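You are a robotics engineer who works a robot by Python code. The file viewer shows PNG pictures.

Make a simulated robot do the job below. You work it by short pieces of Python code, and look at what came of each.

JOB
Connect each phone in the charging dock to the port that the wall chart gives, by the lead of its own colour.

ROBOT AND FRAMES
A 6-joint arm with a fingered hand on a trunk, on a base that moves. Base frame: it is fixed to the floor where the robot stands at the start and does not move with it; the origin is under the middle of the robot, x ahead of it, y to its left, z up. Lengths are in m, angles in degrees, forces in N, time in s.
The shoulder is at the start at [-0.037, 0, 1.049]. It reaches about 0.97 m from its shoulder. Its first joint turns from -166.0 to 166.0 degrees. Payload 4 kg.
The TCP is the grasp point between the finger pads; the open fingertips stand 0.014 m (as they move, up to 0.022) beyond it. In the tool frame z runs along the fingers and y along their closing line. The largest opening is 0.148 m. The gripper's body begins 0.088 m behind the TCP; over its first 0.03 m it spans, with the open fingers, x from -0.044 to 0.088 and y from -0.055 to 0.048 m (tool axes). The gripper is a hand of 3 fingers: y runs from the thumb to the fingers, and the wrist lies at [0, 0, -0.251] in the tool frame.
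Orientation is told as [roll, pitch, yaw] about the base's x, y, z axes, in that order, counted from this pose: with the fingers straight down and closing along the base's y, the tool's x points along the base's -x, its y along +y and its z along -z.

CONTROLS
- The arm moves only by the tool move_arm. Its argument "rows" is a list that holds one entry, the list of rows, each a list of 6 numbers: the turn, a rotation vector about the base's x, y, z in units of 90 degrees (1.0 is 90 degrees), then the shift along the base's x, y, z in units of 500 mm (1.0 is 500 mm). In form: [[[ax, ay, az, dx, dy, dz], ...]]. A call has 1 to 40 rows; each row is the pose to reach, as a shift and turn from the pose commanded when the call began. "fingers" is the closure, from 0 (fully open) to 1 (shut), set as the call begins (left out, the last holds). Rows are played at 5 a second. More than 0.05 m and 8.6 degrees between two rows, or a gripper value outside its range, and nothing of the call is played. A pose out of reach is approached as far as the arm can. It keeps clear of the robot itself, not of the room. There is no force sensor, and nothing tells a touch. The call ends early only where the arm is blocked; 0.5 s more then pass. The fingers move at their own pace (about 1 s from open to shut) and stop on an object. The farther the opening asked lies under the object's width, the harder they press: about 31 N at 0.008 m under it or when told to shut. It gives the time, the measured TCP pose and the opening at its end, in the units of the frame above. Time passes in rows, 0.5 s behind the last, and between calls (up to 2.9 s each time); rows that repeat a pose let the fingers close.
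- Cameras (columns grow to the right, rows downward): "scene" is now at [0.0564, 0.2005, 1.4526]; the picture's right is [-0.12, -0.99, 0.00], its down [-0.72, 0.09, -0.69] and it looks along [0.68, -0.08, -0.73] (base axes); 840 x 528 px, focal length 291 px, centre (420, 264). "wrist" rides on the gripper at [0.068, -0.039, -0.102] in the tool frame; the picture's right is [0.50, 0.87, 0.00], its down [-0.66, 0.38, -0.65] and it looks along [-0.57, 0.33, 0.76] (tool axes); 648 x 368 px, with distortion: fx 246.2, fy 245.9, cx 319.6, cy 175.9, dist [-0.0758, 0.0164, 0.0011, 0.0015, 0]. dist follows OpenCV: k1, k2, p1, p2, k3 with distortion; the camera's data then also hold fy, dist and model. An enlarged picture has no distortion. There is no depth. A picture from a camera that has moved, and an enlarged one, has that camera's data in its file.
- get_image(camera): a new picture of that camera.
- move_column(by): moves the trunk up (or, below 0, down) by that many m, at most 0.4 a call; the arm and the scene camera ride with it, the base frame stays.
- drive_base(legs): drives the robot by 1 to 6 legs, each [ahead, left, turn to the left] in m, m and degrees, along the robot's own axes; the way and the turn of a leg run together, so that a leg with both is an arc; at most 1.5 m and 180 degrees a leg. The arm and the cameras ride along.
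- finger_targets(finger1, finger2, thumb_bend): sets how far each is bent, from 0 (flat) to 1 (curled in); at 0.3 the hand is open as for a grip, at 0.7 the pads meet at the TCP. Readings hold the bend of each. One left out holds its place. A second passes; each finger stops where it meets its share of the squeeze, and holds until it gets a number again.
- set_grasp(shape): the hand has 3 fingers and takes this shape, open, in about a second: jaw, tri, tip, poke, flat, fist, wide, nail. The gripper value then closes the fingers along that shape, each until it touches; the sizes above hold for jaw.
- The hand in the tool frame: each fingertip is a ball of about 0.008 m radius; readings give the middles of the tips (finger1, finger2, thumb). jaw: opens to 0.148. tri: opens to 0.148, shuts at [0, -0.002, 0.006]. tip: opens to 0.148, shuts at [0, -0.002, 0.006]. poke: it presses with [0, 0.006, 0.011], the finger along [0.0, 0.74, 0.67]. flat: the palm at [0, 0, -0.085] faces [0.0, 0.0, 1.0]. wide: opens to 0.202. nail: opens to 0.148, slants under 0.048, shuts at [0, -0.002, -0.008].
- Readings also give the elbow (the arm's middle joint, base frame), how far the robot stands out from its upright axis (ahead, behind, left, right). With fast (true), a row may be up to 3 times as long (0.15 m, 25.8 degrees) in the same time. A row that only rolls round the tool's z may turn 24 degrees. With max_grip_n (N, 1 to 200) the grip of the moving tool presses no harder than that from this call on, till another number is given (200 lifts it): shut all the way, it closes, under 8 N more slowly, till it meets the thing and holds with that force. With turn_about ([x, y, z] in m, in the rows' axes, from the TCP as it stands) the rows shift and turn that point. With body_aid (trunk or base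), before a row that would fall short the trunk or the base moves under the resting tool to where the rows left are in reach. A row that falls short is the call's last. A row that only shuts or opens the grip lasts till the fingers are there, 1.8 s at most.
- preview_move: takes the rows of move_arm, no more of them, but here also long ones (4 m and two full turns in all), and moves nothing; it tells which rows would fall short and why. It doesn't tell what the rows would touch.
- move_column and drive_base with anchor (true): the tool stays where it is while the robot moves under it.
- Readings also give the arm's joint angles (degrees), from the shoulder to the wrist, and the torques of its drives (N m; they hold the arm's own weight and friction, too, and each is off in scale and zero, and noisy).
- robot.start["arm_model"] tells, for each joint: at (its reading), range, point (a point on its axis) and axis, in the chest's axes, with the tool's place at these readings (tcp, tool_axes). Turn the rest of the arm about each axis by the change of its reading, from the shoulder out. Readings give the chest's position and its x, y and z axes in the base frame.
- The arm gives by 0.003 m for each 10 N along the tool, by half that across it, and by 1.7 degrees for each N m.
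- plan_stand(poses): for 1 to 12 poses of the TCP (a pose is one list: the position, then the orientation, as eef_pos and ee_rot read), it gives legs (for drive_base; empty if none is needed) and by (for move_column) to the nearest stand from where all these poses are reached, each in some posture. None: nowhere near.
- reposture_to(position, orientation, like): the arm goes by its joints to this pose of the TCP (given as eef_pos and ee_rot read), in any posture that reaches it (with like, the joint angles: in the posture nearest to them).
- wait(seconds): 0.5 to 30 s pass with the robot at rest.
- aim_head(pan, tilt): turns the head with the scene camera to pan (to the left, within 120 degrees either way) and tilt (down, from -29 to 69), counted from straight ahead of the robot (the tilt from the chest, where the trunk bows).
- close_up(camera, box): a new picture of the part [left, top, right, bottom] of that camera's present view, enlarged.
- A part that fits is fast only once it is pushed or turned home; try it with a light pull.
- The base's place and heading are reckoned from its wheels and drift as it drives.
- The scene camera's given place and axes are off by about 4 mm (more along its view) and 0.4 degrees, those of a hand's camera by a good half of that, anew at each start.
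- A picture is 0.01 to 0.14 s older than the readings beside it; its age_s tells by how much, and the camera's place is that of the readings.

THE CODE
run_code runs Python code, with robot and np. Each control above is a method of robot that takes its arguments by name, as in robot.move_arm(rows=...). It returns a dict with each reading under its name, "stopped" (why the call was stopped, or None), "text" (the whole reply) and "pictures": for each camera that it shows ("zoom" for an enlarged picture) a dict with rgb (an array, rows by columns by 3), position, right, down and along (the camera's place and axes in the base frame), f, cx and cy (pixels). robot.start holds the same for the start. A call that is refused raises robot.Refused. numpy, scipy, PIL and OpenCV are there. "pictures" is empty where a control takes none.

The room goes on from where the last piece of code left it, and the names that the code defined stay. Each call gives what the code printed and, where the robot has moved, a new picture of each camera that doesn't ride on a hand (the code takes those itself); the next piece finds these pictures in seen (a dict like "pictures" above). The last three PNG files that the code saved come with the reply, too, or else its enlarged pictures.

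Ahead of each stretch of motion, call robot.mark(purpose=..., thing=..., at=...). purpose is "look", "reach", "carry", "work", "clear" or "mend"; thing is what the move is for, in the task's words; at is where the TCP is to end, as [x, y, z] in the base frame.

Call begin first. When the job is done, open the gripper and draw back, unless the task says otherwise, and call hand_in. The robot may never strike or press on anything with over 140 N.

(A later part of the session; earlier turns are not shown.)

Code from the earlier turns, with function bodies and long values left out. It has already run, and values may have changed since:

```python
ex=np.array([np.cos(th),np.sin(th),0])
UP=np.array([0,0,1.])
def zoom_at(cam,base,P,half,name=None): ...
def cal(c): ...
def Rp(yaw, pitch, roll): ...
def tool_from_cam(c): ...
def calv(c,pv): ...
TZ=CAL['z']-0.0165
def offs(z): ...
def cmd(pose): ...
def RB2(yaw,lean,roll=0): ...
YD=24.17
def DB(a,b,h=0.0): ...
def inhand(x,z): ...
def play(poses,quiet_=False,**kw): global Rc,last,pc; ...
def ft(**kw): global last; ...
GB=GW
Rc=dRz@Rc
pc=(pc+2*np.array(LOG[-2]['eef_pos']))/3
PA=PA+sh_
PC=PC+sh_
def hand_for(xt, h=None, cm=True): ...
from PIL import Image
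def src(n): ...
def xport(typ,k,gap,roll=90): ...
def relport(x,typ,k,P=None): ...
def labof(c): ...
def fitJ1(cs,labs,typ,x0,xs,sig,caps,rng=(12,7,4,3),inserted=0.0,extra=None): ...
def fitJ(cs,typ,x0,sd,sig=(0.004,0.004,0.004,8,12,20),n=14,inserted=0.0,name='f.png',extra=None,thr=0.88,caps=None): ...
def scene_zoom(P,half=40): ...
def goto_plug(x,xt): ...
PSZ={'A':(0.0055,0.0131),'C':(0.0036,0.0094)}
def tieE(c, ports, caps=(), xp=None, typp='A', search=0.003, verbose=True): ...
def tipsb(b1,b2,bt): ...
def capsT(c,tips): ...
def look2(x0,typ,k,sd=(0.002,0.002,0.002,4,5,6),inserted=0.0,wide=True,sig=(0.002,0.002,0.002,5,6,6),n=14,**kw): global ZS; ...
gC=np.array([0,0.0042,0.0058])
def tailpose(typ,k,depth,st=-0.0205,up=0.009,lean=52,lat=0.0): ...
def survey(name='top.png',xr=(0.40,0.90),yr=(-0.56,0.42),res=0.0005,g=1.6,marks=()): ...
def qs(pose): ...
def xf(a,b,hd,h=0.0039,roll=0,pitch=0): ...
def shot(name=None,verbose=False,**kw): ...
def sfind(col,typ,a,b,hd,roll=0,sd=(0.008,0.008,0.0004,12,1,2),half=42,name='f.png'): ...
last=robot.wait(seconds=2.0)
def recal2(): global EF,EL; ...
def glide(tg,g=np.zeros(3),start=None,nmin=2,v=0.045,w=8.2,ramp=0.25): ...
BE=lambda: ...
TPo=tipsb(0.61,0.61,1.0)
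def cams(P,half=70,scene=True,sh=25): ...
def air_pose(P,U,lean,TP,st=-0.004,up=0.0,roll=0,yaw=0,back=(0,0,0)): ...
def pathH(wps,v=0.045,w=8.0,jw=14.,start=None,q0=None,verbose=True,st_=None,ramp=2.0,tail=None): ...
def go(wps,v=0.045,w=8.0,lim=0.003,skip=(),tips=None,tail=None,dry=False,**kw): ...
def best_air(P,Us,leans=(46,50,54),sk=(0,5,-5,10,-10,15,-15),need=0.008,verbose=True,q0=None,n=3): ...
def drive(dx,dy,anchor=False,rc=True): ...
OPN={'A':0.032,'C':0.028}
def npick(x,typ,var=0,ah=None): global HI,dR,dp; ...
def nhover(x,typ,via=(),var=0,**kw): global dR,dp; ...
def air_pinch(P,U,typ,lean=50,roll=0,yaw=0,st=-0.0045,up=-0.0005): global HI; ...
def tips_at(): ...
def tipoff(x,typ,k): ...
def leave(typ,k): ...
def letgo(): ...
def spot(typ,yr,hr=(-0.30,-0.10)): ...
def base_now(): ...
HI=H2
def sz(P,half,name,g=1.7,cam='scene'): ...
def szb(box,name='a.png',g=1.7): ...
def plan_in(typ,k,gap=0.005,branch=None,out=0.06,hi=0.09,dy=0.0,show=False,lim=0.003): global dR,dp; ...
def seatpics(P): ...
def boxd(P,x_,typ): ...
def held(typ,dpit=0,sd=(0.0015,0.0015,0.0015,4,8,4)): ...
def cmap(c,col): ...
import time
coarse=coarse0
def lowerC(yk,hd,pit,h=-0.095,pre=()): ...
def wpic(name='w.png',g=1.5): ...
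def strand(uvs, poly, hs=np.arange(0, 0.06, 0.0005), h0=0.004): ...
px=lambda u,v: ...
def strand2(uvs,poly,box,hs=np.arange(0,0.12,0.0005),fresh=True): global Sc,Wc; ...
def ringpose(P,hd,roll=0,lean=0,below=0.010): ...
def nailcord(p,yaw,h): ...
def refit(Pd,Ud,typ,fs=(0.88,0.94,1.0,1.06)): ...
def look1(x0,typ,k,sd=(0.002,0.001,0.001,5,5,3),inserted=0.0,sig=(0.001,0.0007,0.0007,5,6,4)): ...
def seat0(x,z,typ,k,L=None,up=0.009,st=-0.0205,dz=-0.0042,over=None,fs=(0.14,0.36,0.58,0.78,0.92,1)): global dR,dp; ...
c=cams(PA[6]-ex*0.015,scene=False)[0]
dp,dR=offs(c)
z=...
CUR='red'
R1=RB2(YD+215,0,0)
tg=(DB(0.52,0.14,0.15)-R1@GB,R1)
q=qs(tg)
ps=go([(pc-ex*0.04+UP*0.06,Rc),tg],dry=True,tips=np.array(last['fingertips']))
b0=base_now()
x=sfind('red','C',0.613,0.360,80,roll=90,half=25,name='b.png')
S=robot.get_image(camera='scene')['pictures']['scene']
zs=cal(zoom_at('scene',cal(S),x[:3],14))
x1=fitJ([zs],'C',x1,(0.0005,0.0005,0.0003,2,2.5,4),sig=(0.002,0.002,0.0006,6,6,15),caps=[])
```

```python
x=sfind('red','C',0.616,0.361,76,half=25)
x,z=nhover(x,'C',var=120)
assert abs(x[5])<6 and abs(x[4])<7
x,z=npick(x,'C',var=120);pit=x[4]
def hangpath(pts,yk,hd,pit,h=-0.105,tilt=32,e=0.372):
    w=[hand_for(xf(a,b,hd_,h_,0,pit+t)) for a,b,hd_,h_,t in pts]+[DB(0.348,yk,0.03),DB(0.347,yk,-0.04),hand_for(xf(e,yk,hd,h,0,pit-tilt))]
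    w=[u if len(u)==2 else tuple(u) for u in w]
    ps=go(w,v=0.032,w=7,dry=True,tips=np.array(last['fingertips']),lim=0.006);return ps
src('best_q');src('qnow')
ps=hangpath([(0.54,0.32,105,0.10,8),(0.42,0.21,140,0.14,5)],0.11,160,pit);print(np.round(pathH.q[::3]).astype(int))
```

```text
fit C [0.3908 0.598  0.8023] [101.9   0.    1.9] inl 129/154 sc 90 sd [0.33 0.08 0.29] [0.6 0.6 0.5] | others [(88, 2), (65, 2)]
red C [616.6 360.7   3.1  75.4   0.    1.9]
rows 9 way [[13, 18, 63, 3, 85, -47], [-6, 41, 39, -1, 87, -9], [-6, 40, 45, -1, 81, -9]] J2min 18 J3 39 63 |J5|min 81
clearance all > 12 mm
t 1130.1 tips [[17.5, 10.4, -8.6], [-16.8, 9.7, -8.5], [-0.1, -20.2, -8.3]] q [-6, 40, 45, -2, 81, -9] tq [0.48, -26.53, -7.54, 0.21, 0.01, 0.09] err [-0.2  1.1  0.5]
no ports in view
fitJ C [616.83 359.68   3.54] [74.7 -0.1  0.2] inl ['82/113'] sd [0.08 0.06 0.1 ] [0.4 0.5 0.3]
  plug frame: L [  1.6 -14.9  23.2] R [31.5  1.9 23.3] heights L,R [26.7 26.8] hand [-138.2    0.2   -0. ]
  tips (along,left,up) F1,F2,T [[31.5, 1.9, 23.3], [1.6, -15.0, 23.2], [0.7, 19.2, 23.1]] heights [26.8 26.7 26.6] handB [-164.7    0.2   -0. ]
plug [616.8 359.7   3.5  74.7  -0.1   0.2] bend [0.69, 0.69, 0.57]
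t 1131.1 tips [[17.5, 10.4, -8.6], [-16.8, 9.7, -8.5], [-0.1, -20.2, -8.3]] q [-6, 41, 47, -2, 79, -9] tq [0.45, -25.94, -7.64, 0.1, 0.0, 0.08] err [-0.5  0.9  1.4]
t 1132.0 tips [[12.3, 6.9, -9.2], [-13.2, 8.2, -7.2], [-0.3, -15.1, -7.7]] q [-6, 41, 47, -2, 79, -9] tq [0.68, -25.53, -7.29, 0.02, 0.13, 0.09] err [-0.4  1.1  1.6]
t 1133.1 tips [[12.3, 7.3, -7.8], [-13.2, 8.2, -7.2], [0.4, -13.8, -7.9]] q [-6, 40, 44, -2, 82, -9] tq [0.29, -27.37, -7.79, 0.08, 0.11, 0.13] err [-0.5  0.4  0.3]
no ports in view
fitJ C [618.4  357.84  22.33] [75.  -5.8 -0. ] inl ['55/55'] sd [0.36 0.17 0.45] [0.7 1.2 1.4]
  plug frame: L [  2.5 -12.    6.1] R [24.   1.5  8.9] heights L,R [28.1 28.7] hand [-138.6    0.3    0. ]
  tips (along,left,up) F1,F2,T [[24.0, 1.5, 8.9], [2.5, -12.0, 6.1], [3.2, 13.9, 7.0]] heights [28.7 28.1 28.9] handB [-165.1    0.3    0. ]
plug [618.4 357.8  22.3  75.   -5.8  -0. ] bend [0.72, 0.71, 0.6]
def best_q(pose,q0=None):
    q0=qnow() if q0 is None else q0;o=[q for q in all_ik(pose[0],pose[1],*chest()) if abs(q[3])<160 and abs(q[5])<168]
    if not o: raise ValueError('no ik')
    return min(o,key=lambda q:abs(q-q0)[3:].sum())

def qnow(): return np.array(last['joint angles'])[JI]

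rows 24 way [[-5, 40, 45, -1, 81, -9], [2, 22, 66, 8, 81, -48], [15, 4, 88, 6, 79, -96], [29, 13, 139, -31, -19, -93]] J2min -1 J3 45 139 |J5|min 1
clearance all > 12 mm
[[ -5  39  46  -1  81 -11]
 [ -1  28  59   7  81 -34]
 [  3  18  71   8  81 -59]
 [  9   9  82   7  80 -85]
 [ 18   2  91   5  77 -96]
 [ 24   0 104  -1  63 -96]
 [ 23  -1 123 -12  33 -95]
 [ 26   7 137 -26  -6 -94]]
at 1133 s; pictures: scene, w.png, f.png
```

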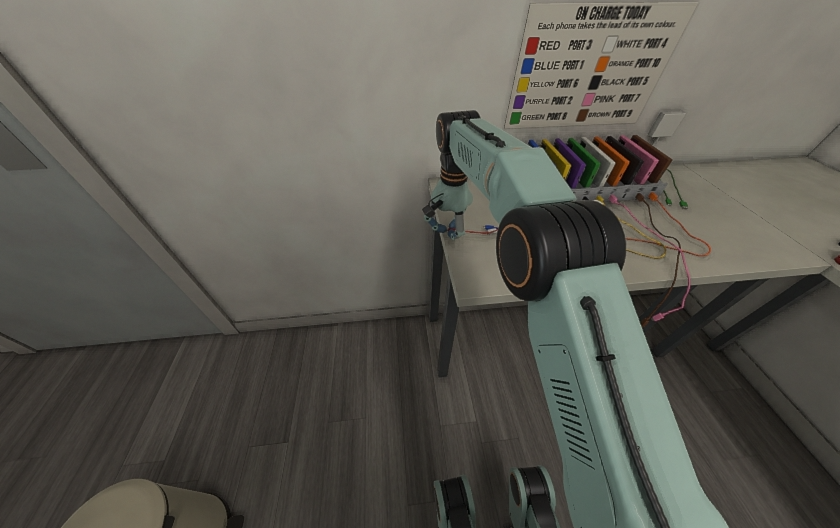

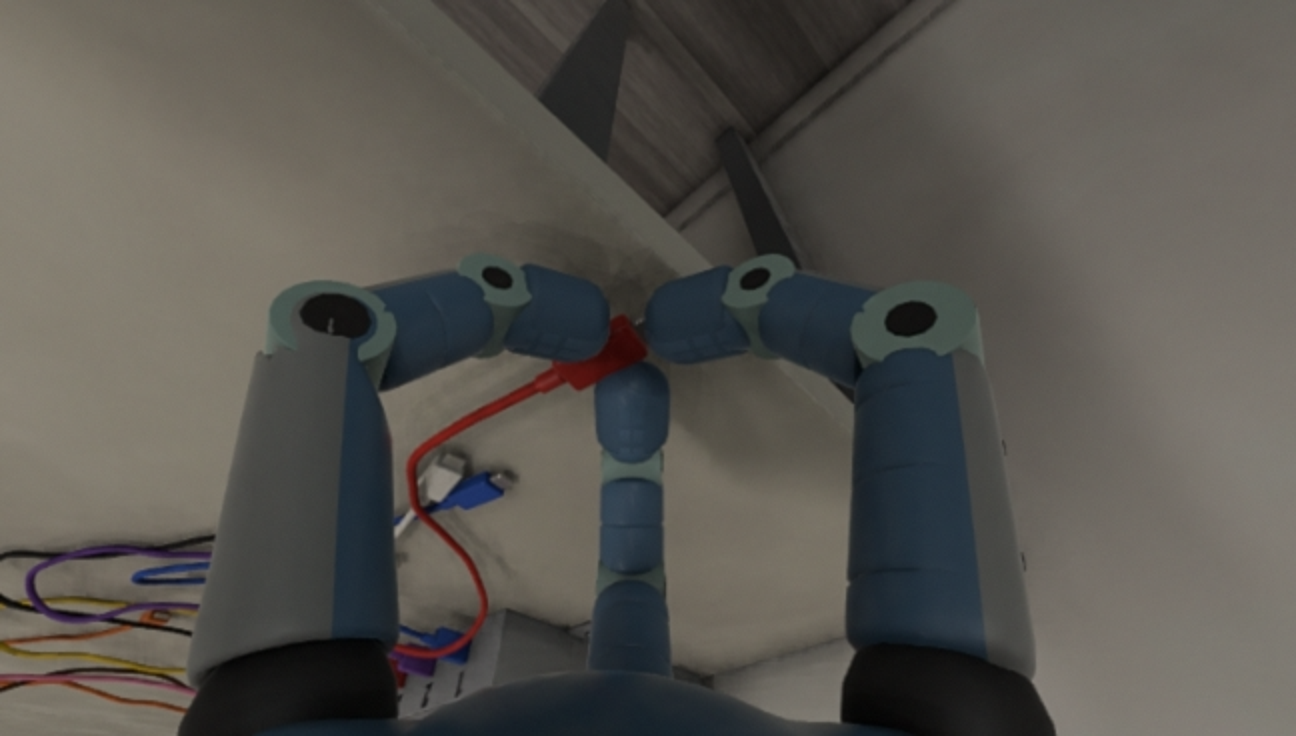

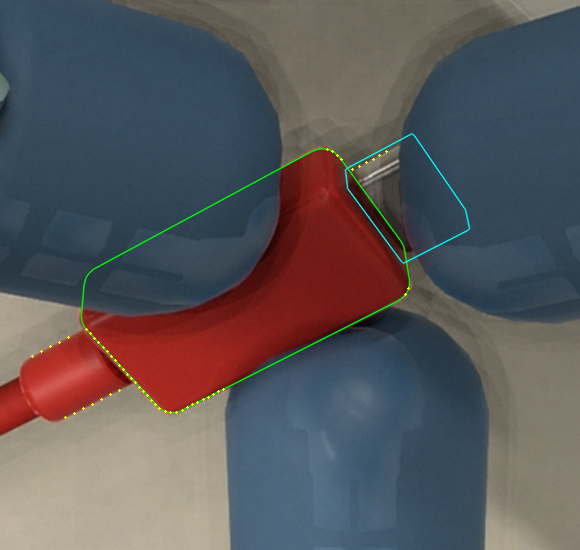

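```python
robot.mark(purpose='carry',thing='red lead, phone plug (hang it over the edge to grip it by its faces)',at=ps[-1][0].tolist());play(ps);letgo();szb([440,170,728,351])
```

```text
t 1138.9 tips [[9.8, 5.8, -9.9], [-13.2, 8.2, -7.2], [0.4, -13.8, -7.9]] q [28, 12, 139, -31, -19, -93] tq [2.44, -13.74, -3.89, 0.1, -0.33, 0.16] err [-0.3  0.1  0.9]
t 1140.5 tips [[28.0, 15.9, -7.5], [-28.0, 16.7, -7.5], [0.0, -33.8, -7.1]] q [28, 12, 139, -31, -19, -93] tq [2.4, -14.08, -3.88, 0.15, -0.35, 0.05] err [-0.5  0.1  1. ]
at 1141 s; pictures: scene, a.png
```

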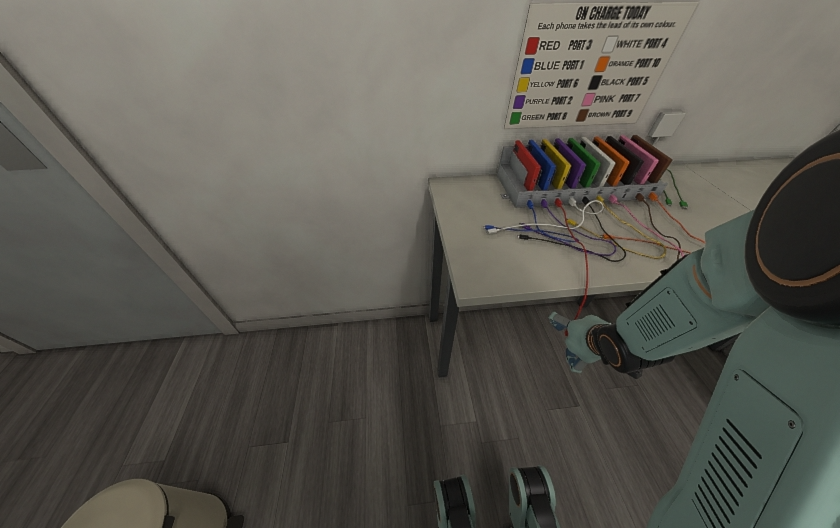

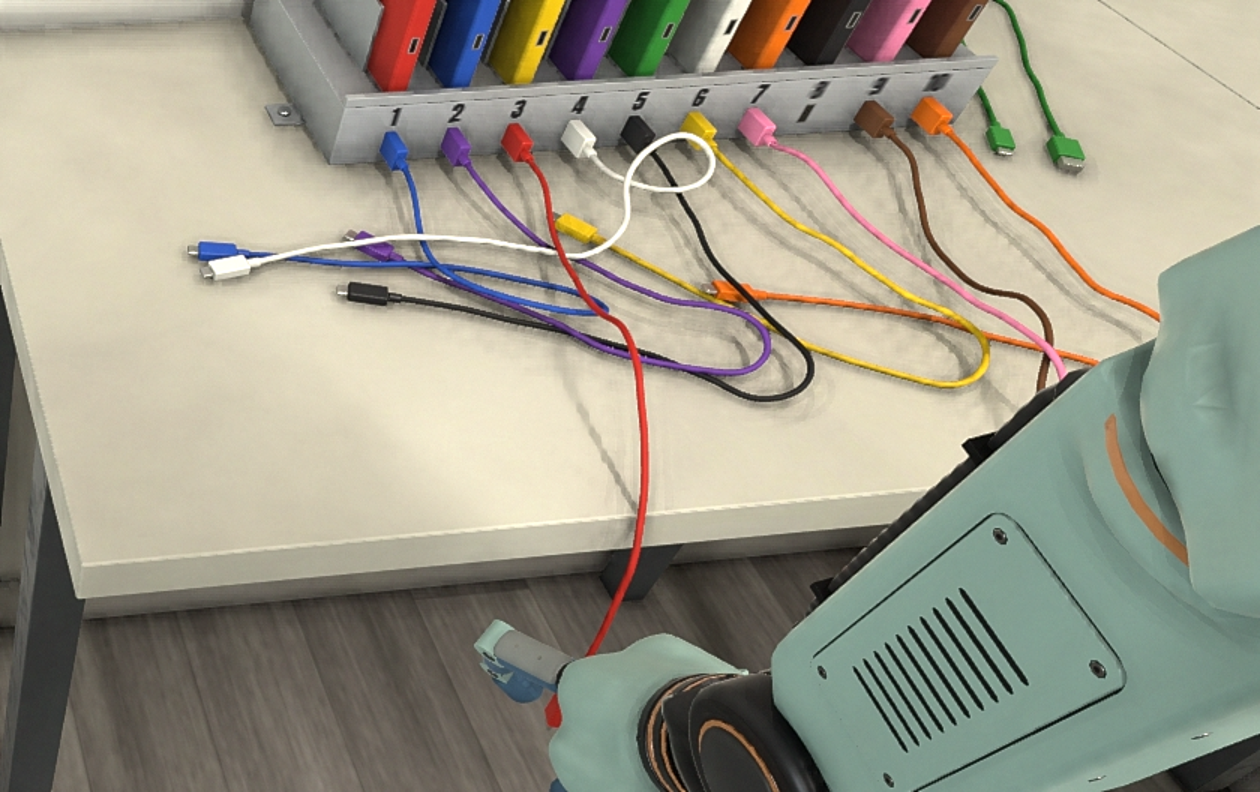

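```python
Pd,Ud=spot('C',(0.05,0.17),hr=(-0.17,-0.07));Pd,Ud=refit(Pd,Ud,'C')
TPg=tipsb(0.681,0.681,1);o=best_air(Pd,[Ud,Ud@np.diag([1,-1,-1])])
```

```text
no ports in view
blob 298 138 7.8015 [ 400.   99. -140.]
163 190 215 [ 389.4   96.8 -134.8] nose [-0.09  0.04 -0.99] up [-0.96  0.27  0.1 ]
162 189 215 [ 389.4   96.8 -134.8] nose [-0.09  0.04 -0.99] up [-0.96  0.27  0.1 ]
48 116 198 [ 415.2  100.9 -150.6] nose [-0.14  0.03 -0.99] up [-0.8   0.59  0.13]
47 120 201 [ 424.9  102.5 -157.3] nose [-0.23  0.02 -0.97] up [ 0.09  1.   -0.  ]
no ports in view
[118, 118, 117, 115]
fitJ C [ 389.79   96.83 -135.  ] [-26.5   0.   90. ] inl ['135/140'] sd [0.34 0.23 0.53] [0.3 0.7 0.4]
  plug frame: L [-35.8  19.   32.1] R [-6.3 59.1  6.4] heights L,R [-116.1  -76. ] hand [130.  -27.9 -46.1]
air [ 389.8   96.9 -135. ] nose [-0.09  0.04 -1.  ] up [-0.96  0.27  0.09] tips [[-6.3, -6.4, 59.1], [-35.8, -32.1, 19.0], [-36.3, 25.6, 22.5]] hand [130.  -27.8 -46.1]
  side 0 lean 50 roll 0 yaw 0 clear 30.0  [[30, 18, 136, 144, 24, -154], [30, 18, 136, -36, -24, 26]]
at 1141 s; pictures: w.png, f.png
```

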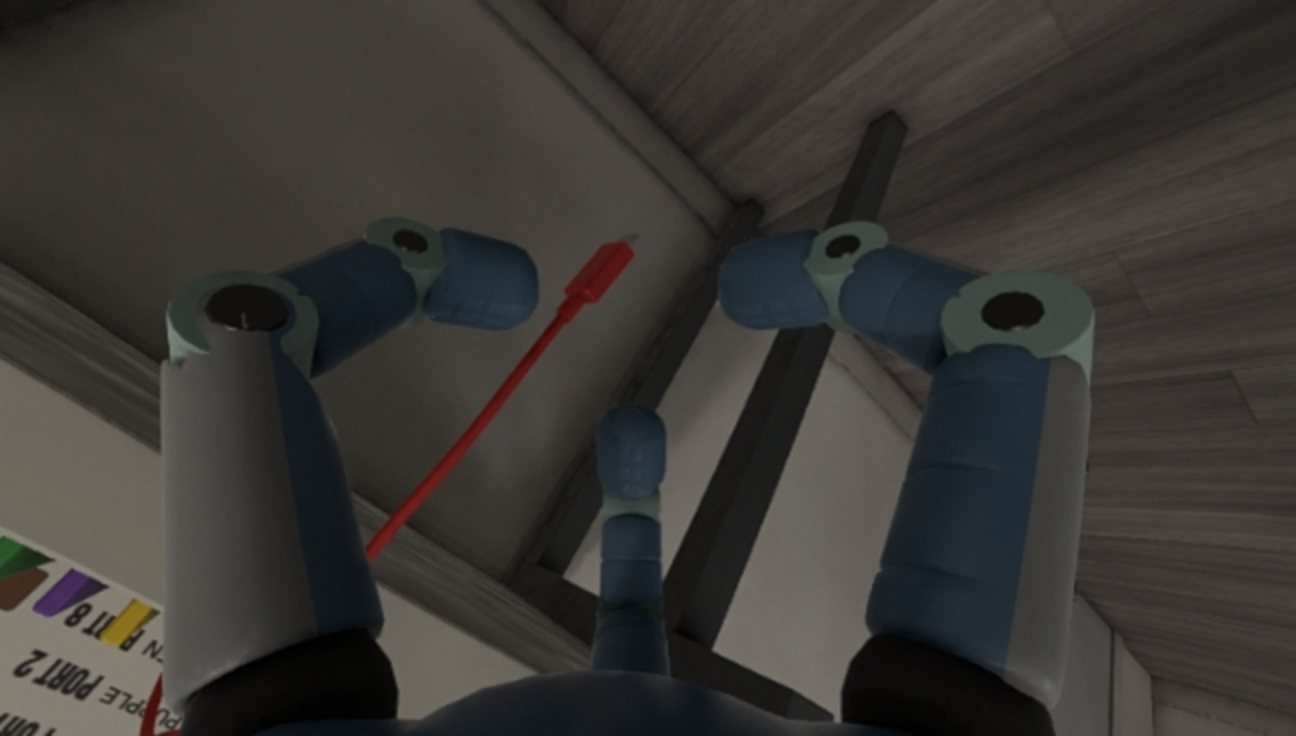

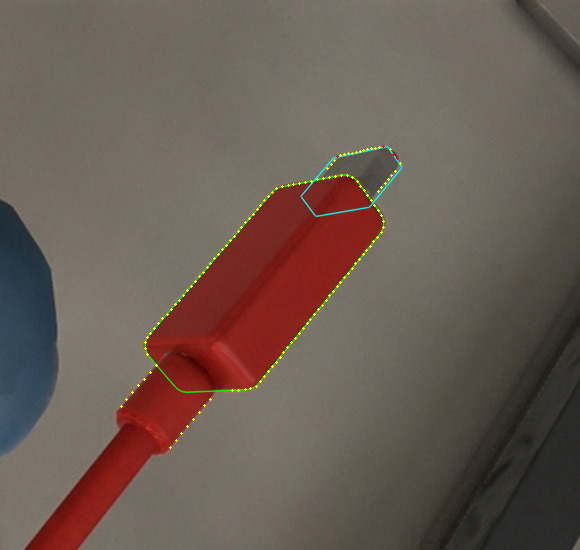

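```python
def air_goC(P,U,lean=50,roll=0,yaw=0,via=None,short=0.003):
    global dp,dR
    dp,dR=np.array([0,0,0.0007]),np.eye(3);TPg=tipsb(0.681,0.681,1);ap=lambda b:cmd(air_pose(P,U,lean,TPg,roll=roll,yaw=yaw,back=b))
    tg=ap((0,0,short));w=([ap((-0.018,0,0.04))] if via is None else list(via))+[ap((-0.01,0,0.02)),tg]
    ps=go(w,tips=TPo,tail=3,dry=True);robot.mark(purpose='reach',thing='%s lead, hanging phone plug'%CUR,at=tg[0].tolist())
    ft(finger1=0.62,finger2=0.62,thumb_bend=1.0);play(ps,max_grip_n=13)
    P,U=refit(P,U,'C');dp,dR=offs(cams(P,scene=False)[0]);return P,U
Pd,Ud=air_goC(Pd,Ud)
```

```text
rows 18 way [[29, 13, 139, -31, -19, -93], [33, 12, 142, -39, -25, 28], [31, 15, 139, -37, -25, 27], [31, 18, 136, -36, -24, 26]] J2min 12 J3 136 142 |J5|min 19
clearance all > 12 mm
t 1142.3 bend [0.63, 0.62, 0.59] tips [[22.9, 12.6, -3.3], [-23.8, 14.8, -4.1], [-0.2, -19.4, -9.3]] 
t 1146.2 tips [[20.2, 12.0, 5.9], [-20.1, 11.3, 5.6], [-0.1, 28.3, -37.2]] q [30, 17, 136, -36, -24, 26] tq [2.47, -16.12, -3.11, 0.34, -0.43, 0.08] err [0.8 1.5 1.8]
no ports in view
[139, 139, 137, 135]
fitJ C [ 387.59   98.6  -135.43] [-26.5   0.   90. ] inl ['154/160'] sd [0.2  0.21 0.33] [0.2 0.4 0.4]
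  plug frame: L [ -8.8  -3.4 -18.6] R [-8.5 -2.5 21.7] heights L,R [-138.8 -137.9] hand [ 0.8 49.4 -2.3]
air [ 387.6   98.6 -135.4] nose [-0.1   0.05 -0.99] up [-0.95  0.31  0.11] tips [[-8.5, -21.7, -2.5], [-8.8, 18.6, -3.4], [-52.1, -1.4, 12.3]] hand [ 0.8 49.4 -2.3]
no ports in view
at 1146 s; pictures: scene, f.png, w.png
```

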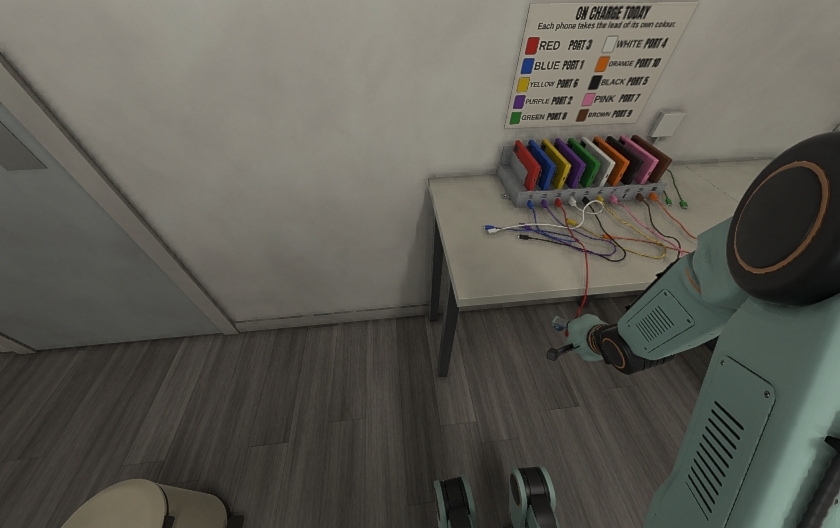

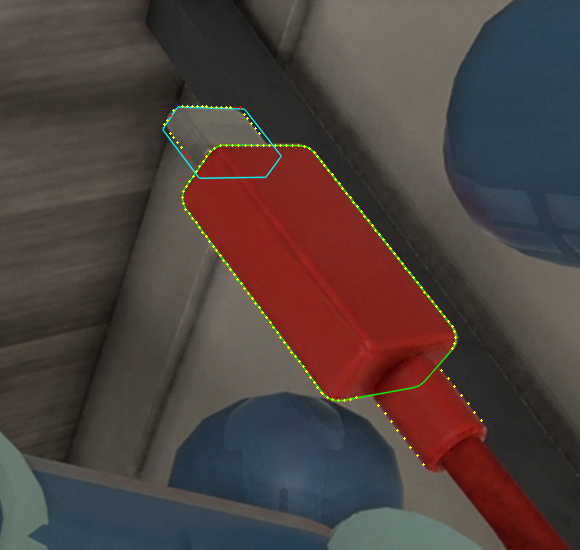

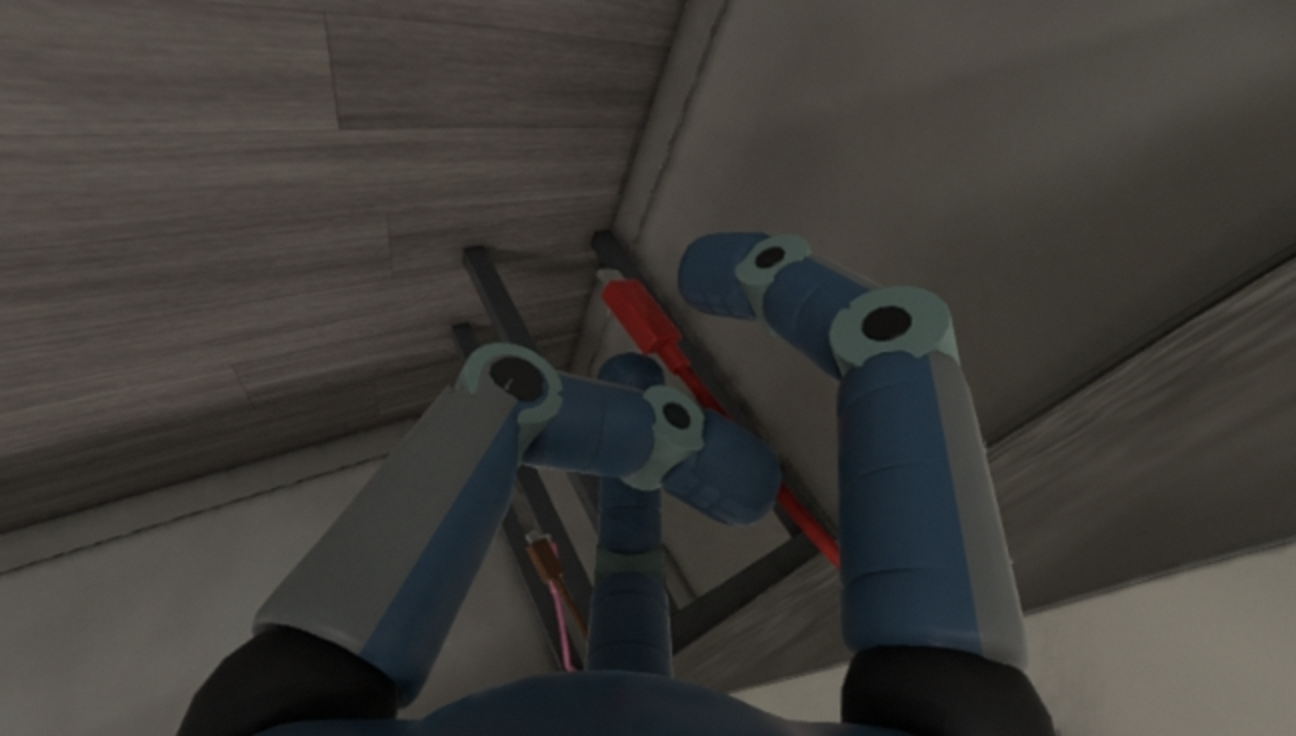

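```python
Pd,Ud=air_pinch(Pd,Ud,'C',lean=51,st=-0.0045,up=0.0003);print(tips_at());assert abs(tips_at()[2])<2.6
ps=plan_in('C',1,dy=0.07,branch=1,show=True)
print(np.round(BE()@(PC[0]-[0,0,TZ])*1e3,1),PSZ)
```

```text
t 1146.9 tips [[20.2, 12.0, 5.9], [-20.1, 11.3, 5.6], [-0.1, 28.3, -37.2]] q [30, 17, 136, -36, -21, 30] tq [1.99, -15.83, -3.74, 0.15, -0.33, 0.09] err [1.2 1.7 0.6]
t 1148.3 bend [0.68, 0.68, 1.0] tips [[9.5, 5.5, 7.1], [-10.3, 5.2, 7.6], [-0.1, 28.3, -37.2]] 
no ports in view
fitJ C [ 389.42  100.11 -136.97] [-26.1   1.4  89.7] inl ['80/82'] sd [0.5  0.47 0.66] [0.4 0.6 0.7]
  plug frame: L [-4.4  0.8 -8.5] R [-5.2  0.8 11.3] heights L,R [-136.3 -136.2] hand [-0.  50.9 -0. ]
air [ 388.3   96.1 -136.6] nose [-0.13  0.05 -0.99] up [-0.94  0.3   0.13] tips [[-5.2, -11.3, 0.8], [-4.4, 8.5, 0.8], [-53.6, -1.3, 12.3]] hand [-0.5 49.5  0.3]
ray fix -1.1; tips at [-4.3 -0.8 -0. ]
[-4.3478 -0.8    -0.0285]
branch [21, 26, 76, 48, 25, 125] vert False rows 26 clear 12.0  J3max 142 ok True
branch [21, 26, 76, 48, 25, 125] vert True rows 31 clear 12.0  J3max 135 ok True
[ 379.  101. -126.] [-0.12  0.06 -0.99] [ 29.  16. 136. -34. -21.  30.]
[ 370.  120. -103.] [-0.07  0.16 -0.98] [ 25.  11. 139. -20. -16.  33.]
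[363. 138. -75.] [ 0.03  0.27 -0.96] [ 21.   4. 141.  -5. -10.  36.]
[358. 156. -43.] [ 0.17  0.37 -0.91] [ 19.  -2. 142.   9.  -5.  41.]
[356. 171. -10.] [ 0.33  0.45 -0.83] [ 18.  -8. 142.  20.   0.  45.]
[364. 178.  23.] [ 0.5   0.49 -0.71] [ 18. -13. 140.  29.   5.  51.]
[388. 175.  61.] [ 0.66  0.48 -0.57] [ 20. -15. 136.  37.   9.  58.]
[424. 164.  99.] [ 0.8   0.44 -0.41] [ 22. -13. 129.  44.  13.  66.]
[469. 152. 121.] [ 0.89  0.37 -0.26] [ 24.  -9. 121.  49.  18.  76.]
[517. 141. 122.] [ 0.95  0.27 -0.16] [ 24.  -1. 112.  53.  21.  88.]
[580. 127. 119.] [ 0.99  0.14 -0.07] [ 24.   7. 100.  54.  24. 103.]
[658. 114. 113.] [ 1.  0. -0.] [ 23.  18.  85.  55.  25. 118.]
[698. 114.  95.] [ 1. -0. -0.] [ 21.  25.  77.  49.  25. 125.]
[731.5 115.6  83.1] {'A': (0.0055, 0.0131), 'C': (0.0036, 0.0094)}
at 1148 s; pictures: scene, w.png, f.png
```

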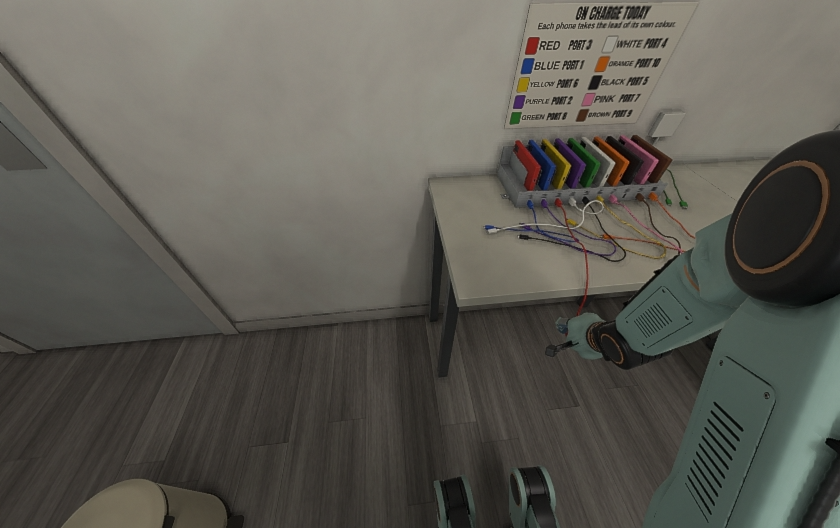

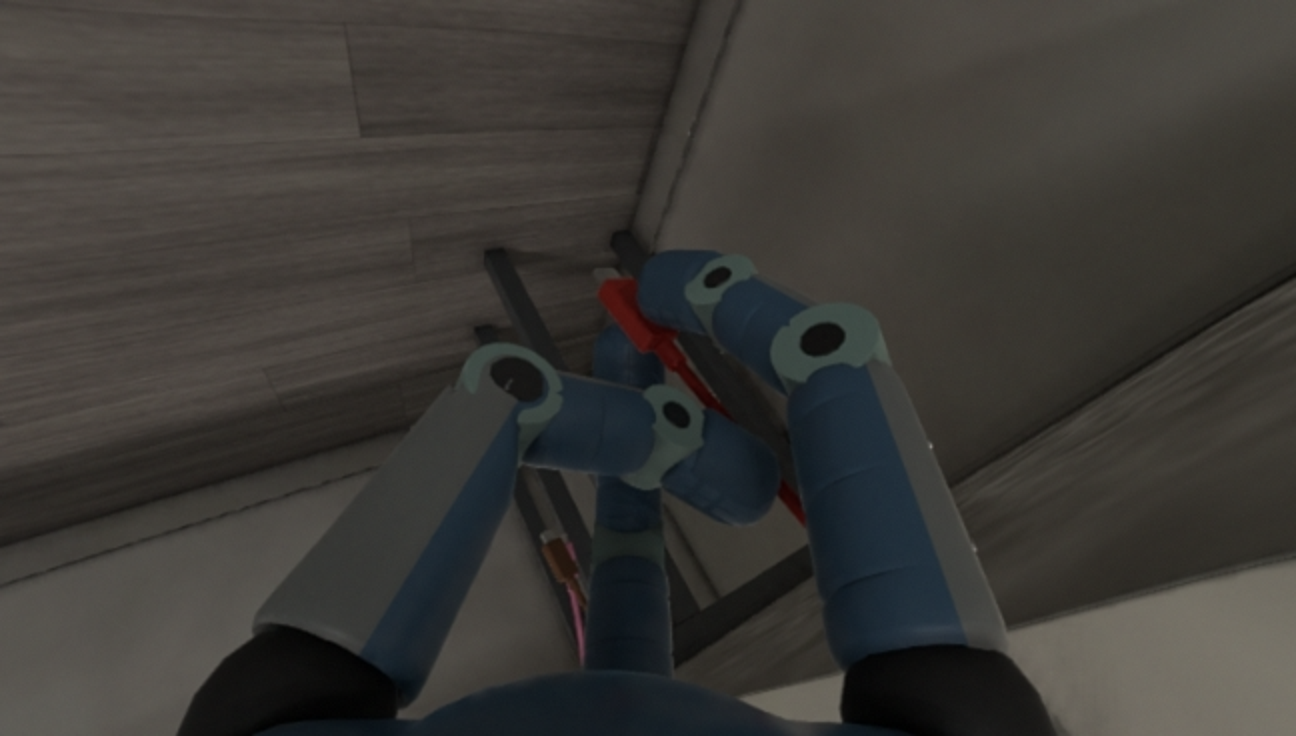

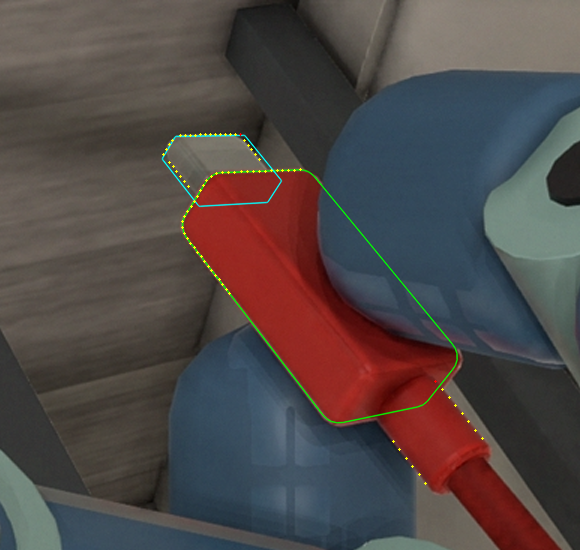

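```python
robot.mark(purpose='carry',thing='red lead, phone plug to the red phone',at=ps[-1][0].tolist());play(ps)
x,z=look2(xport('C',1,0.005),'C',1);print(tips_at(),tipoff(x,'C',1))
```

```text
t 1154.0 tips [[9.4, 4.9, 5.7], [-8.1, 3.4, 5.1], [-0.5, 26.2, -39.7]] q [21, 26, 76, 48, 25, 126] tq [2.79, -22.49, -8.14, 0.51, -0.41, 0.07] err [-1.1  2.2  1. ]
   tieE n 36 (12 horiz) score 0.35 shift [ 0.08 -0.02]
fitJ C [708.15 117.41  87.4 ] [-11.3  -9.4  78.3] inl ['36/80', '8/15'] sd [0.06 0.15 0.16] [0.7 0.7 1.4]
  plug frame: L [-4.7  0.1 -6.8] R [-1.7 -4.6  9.9] heights L,R [86.9 85.3] hand [26.  49.7  0.4]
  tip rel port: ahead -6.73 left -1.55 up 1.49 | yaw -11.3 pitch -9.4 roll 78.3
[-5.0599 -1.855   2.1452] [-6.7331 -1.5525  1.4924]
at 1154 s; pictures: scene, w.png, f.png
```

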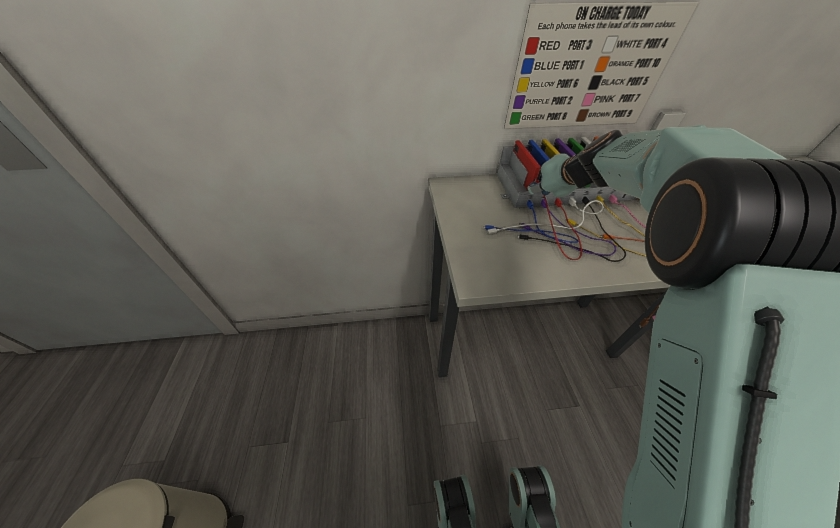

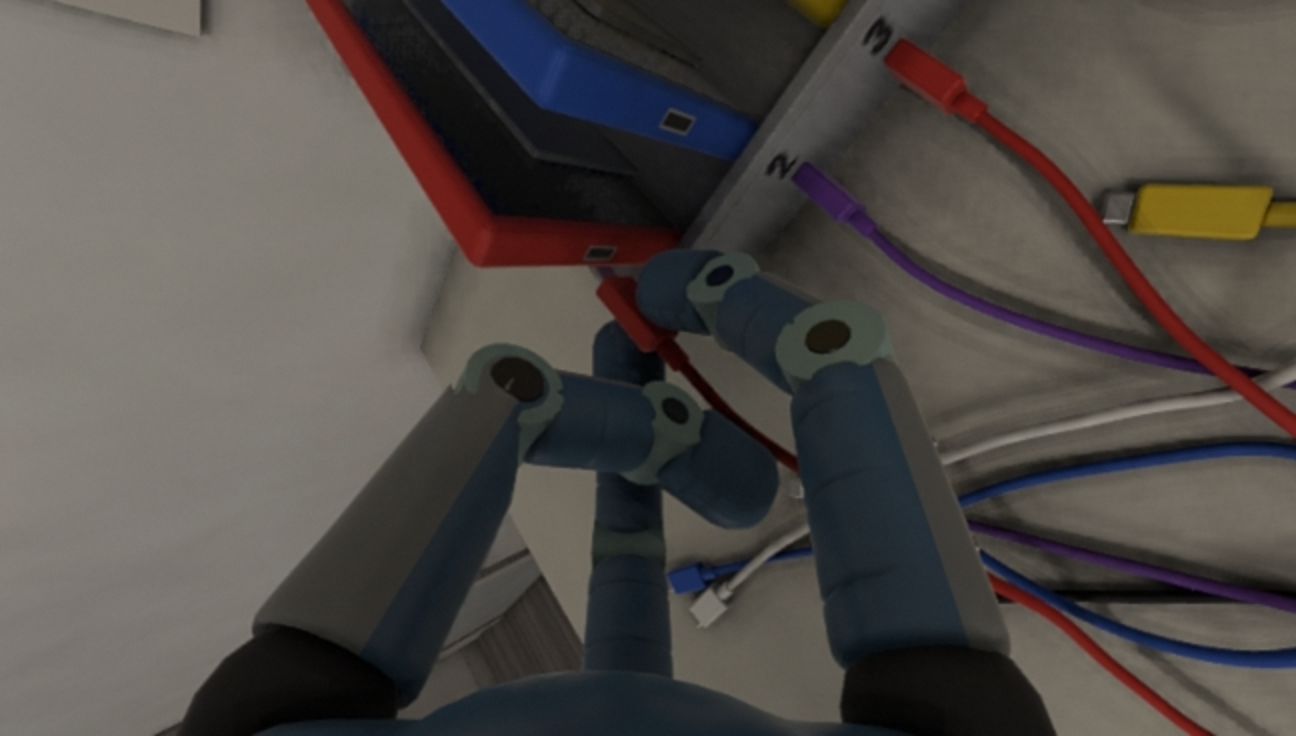

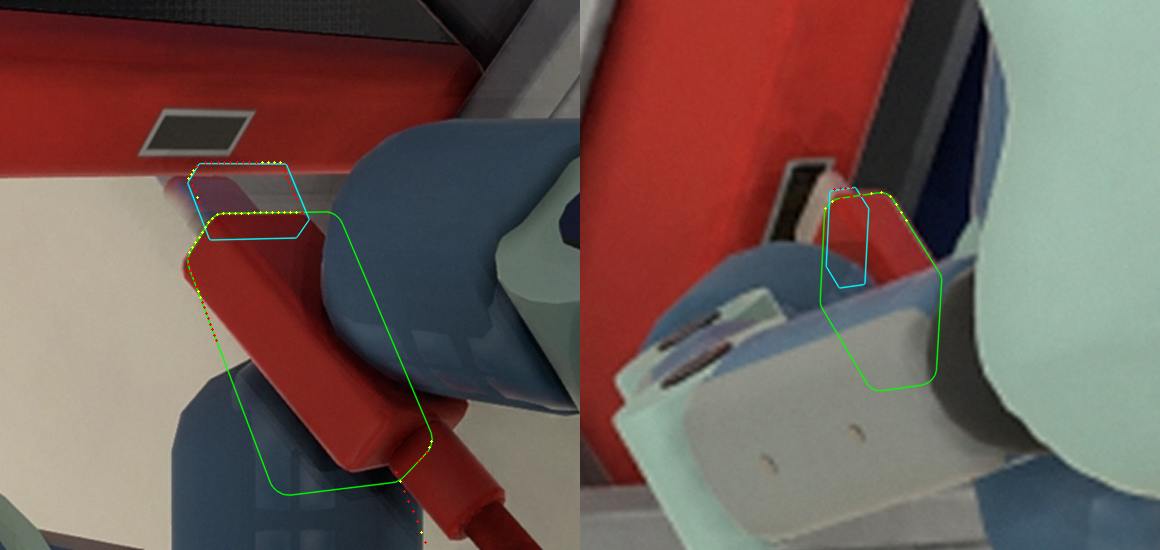

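```python
def xfrom(P,R):
    yaw=np.degrees(np.arctan2(R[1,0],R[0,0]));pit_=np.degrees(np.arcsin(R[2,0]));M=Rp(yaw,pit_,0).T@R
    r=np.degrees(np.arctan2(M[2,1],M[1,1]));return np.r_[P,yaw,pit_,r]
print(xfrom(np.zeros(3),Rp(20,5,80)))
def lookC(k,x0=None,inserted=0.0,sd=(0.0006,0.0006,0.0006,2,3,3),sig=(0.0012,0.0012,0.0012,3,5,4),n=24,scene=True):
    global ZS
    typ='C';W,pv=shot(verbose=False);Wc=calv(W,pv);P=PC[k-1];Image.fromarray(W['rgb']).resize((1296,736),Image.BICUBIC).save('w.png')
    if x0 is None: tp,tR=tool_from_cam(Wc);x0=xfrom(tp+tR@HI[0],tR@HI[1])
    z=calv(zoom_at('wrist',Wc,x0[:3]+ex*0.006,60),pv);caps=capsT(z,last['fingertips']);ports=[(typ,k,1),(typ,k-1,0.02),(typ,k+1,0.02)]
    def tie_(c,**q):
        d=tieE(c,ports,caps,x0,typ,search=0.0012,**q);return d if np.linalg.norm(np.array(d['position'])-c['position'])<0.0013 else c
    cs=[tie_(z)]
    if scene: cs.append(tie_(scene_zoom(P-ex*0.015)));ZS=cs[1]
    x=fitJ(cs,typ,x0,sd,sig=sig,inserted=inserted,n=n,thr=0.85);relport(x,typ,k);return x,cs[0]
x,z=lookC(1)
```

```text
[ 0.  0.  0. 20.  5. 80.]
   tieE n 36 (12 horiz) score 0.36 shift [0.08 0.  ]
   tieE n 20 (6 horiz) score 0.38 shift [-0.46  0.01]
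fitJ C [708.78 116.78  85.44] [-0.2  3.5 94.5] inl ['67/85', '25/29'] sd [0.03 0.13 0.13] [0.4 0.7 0.8]
  plug frame: L [-4.   1.1 -8.2] R [-4.7  0.8  9.3] heights L,R [86.9 85.2] hand [26.  49.7  0.4]
  tip rel port: ahead -5.58 left 1.07 up 3.39 | yaw -0.2 pitch 3.5 roll 94.5
at 1154 s; pictures: w.png, f.png
```

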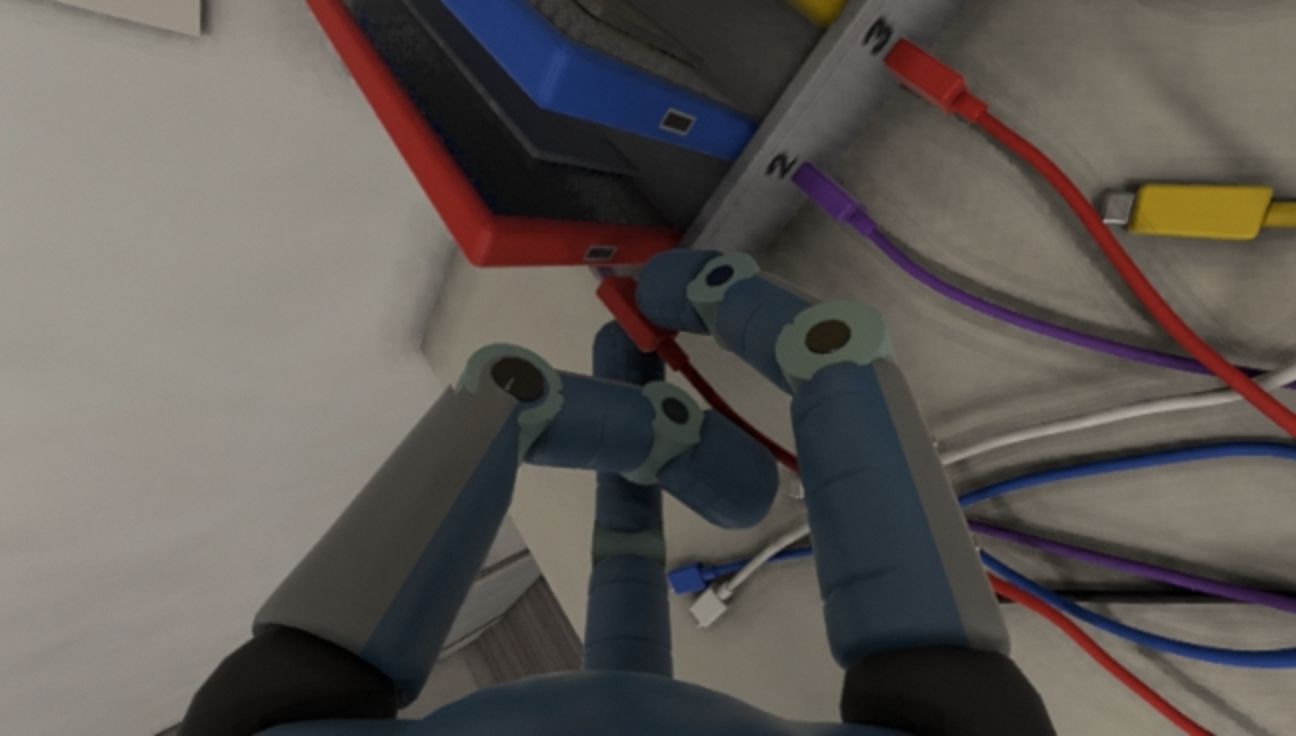

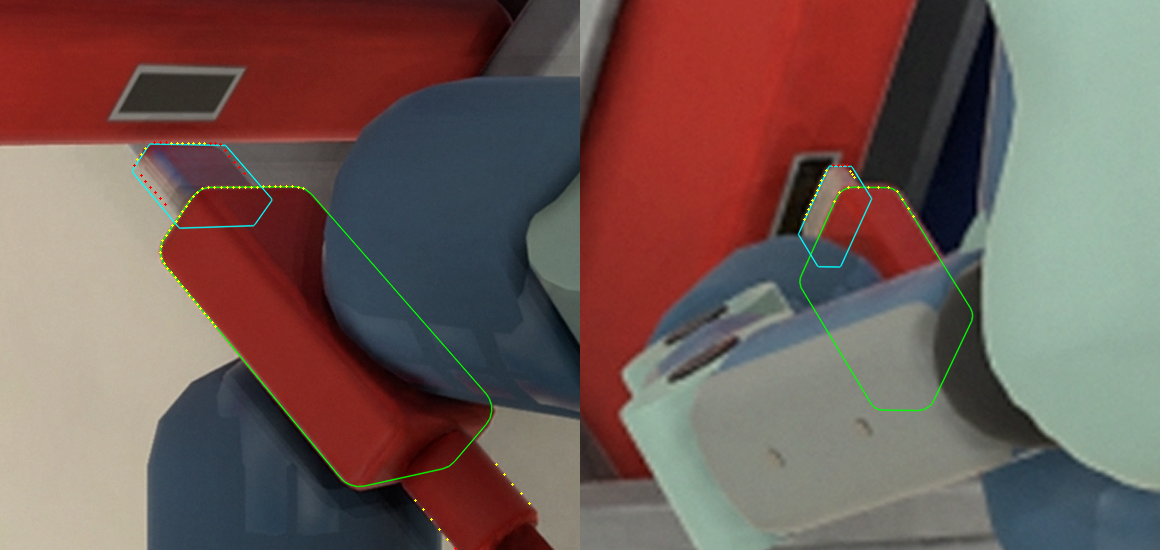

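```python
SG=(0.001,0.001,0.001,1.2,4,1.2)
x,z=lookC(1,sig=SG,sd=(0.0005,0.0005,0.0005,0.7,2.5,0.7))
def alignC(x,k,gap=0.0013):
    xt=xport('C',k,gap);tg=goto_plug(x,xt);play(glide(tg,nmin=3)+[tg]);return lookC(k,sig=SG,sd=(0.0005,0.0005,0.0005,0.7,2.5,0.7))
HI=inhand(x,z);x,z=alignC(x,1)
```

```text
tieE n 36 (12 horiz) score 0.35 shift [ 0.08 -0.01]
   tieE n 20 (6 horiz) score 0.38 shift [-0.46  0.01]
Traceback (most recent call last):
  File "code611", line 2, in <module>
    x,z=lookC(1,sig=SG,sd=(0.0005,0.0005,0.0005,0.7,2.5,0.7))
        ~~~~~^^^^^^^^^^^^^^^^^^^^^^^^^^^^^^^^^^^^^^^^^^^^^^^^
  File "code610", line 14, in lookC
    x=fitJ(cs,typ,x0,sd,sig=sig,inserted=inserted,n=n,thr=0.85);relport(x,typ,k);return x,cs[0]
  File "code196", line 34, in fitJ
    x=best['x'];ims=[]
      ~~~~^^^^^
TypeError: 'NoneType' object is not subscriptable
at 1154 s; pictures: w.png
```

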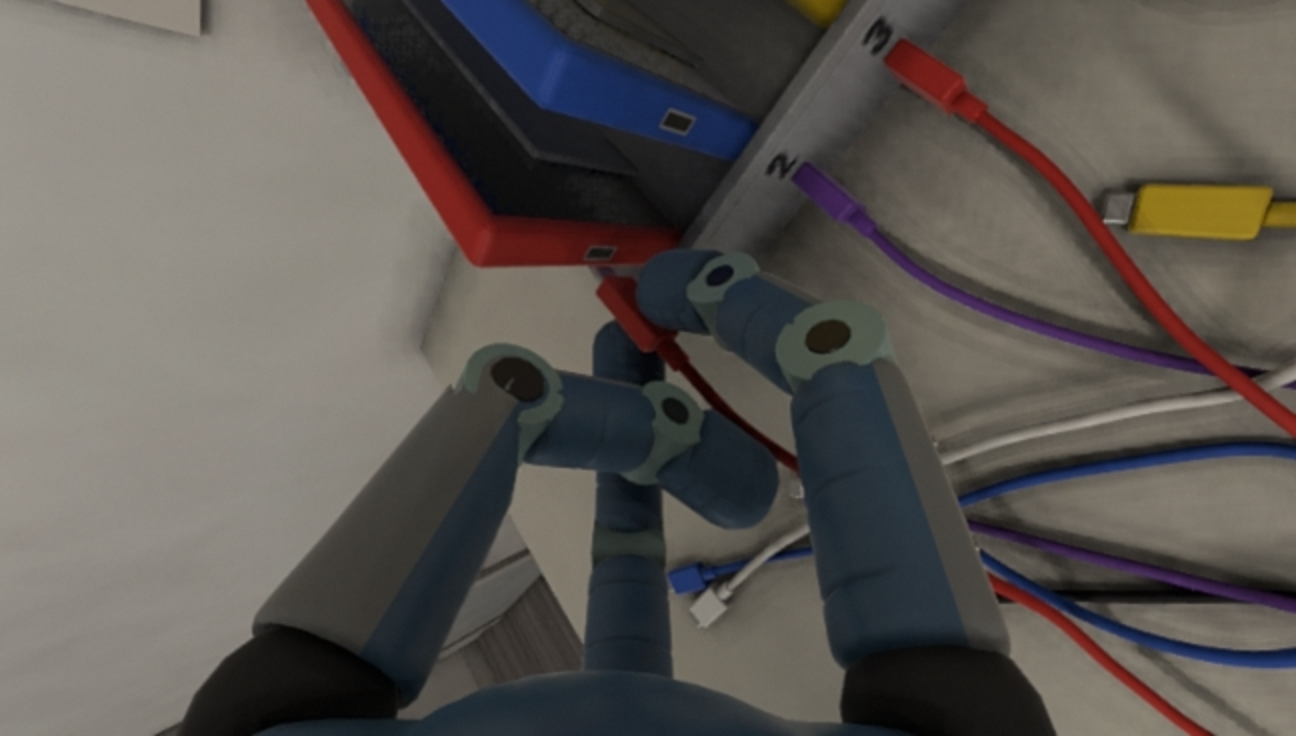

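```python
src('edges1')
import traceback
W,pv=shot(verbose=False);Wc=calv(W,pv);tp,tR=tool_from_cam(Wc);x0=xfrom(tp+tR@HI[0],tR@HI[1]);print(x0)
z=calv(zoom_at('wrist',Wc,x0[:3]+ex*0.006,60),pv);caps=capsT(z,last['fingertips'])
try: r=fitJ1([z],[labof(z)],'C',x0,x0,SG,caps)
except Exception: traceback.print_exc()
```

```text
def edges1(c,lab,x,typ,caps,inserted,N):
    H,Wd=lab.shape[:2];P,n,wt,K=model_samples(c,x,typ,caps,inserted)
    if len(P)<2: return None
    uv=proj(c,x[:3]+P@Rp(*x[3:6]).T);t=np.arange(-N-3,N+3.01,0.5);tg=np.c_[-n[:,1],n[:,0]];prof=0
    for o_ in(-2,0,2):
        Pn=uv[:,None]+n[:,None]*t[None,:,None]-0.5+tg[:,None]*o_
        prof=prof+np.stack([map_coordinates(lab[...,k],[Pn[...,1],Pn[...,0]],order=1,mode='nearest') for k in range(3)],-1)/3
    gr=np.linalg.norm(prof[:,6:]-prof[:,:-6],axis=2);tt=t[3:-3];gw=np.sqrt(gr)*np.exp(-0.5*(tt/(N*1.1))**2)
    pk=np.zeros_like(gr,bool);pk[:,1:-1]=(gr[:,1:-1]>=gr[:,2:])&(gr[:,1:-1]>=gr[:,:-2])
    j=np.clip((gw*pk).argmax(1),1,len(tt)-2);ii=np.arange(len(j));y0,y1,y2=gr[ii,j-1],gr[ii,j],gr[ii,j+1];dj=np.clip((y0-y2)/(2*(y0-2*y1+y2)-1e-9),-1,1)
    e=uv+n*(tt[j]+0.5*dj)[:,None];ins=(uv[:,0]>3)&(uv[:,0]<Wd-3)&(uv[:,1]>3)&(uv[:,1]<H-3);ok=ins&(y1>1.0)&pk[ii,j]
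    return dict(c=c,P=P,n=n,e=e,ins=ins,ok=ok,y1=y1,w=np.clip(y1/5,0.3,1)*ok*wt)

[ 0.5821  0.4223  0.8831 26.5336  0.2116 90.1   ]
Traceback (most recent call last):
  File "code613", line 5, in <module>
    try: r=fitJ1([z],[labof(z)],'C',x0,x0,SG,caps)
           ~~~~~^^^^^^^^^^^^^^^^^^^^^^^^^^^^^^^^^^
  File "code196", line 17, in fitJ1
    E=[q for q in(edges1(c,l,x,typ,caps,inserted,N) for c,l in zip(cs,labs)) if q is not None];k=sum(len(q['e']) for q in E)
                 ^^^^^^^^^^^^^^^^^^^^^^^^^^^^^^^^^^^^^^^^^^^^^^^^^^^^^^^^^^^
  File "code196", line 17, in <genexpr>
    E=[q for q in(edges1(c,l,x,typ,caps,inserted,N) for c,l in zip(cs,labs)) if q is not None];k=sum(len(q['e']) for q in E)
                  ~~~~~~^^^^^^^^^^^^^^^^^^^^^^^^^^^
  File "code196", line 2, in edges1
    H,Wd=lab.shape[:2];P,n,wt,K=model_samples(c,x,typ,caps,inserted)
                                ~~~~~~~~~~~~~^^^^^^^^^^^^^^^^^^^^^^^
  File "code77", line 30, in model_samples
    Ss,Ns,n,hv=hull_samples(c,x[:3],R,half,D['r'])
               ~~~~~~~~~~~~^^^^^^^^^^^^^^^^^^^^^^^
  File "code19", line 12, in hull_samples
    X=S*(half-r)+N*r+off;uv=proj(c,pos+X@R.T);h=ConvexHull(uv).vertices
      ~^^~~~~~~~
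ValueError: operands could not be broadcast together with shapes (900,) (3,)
at 1154 s; pictures: 4476_zoom.png, 4477_zoom.png, 4478_zoom.png
```

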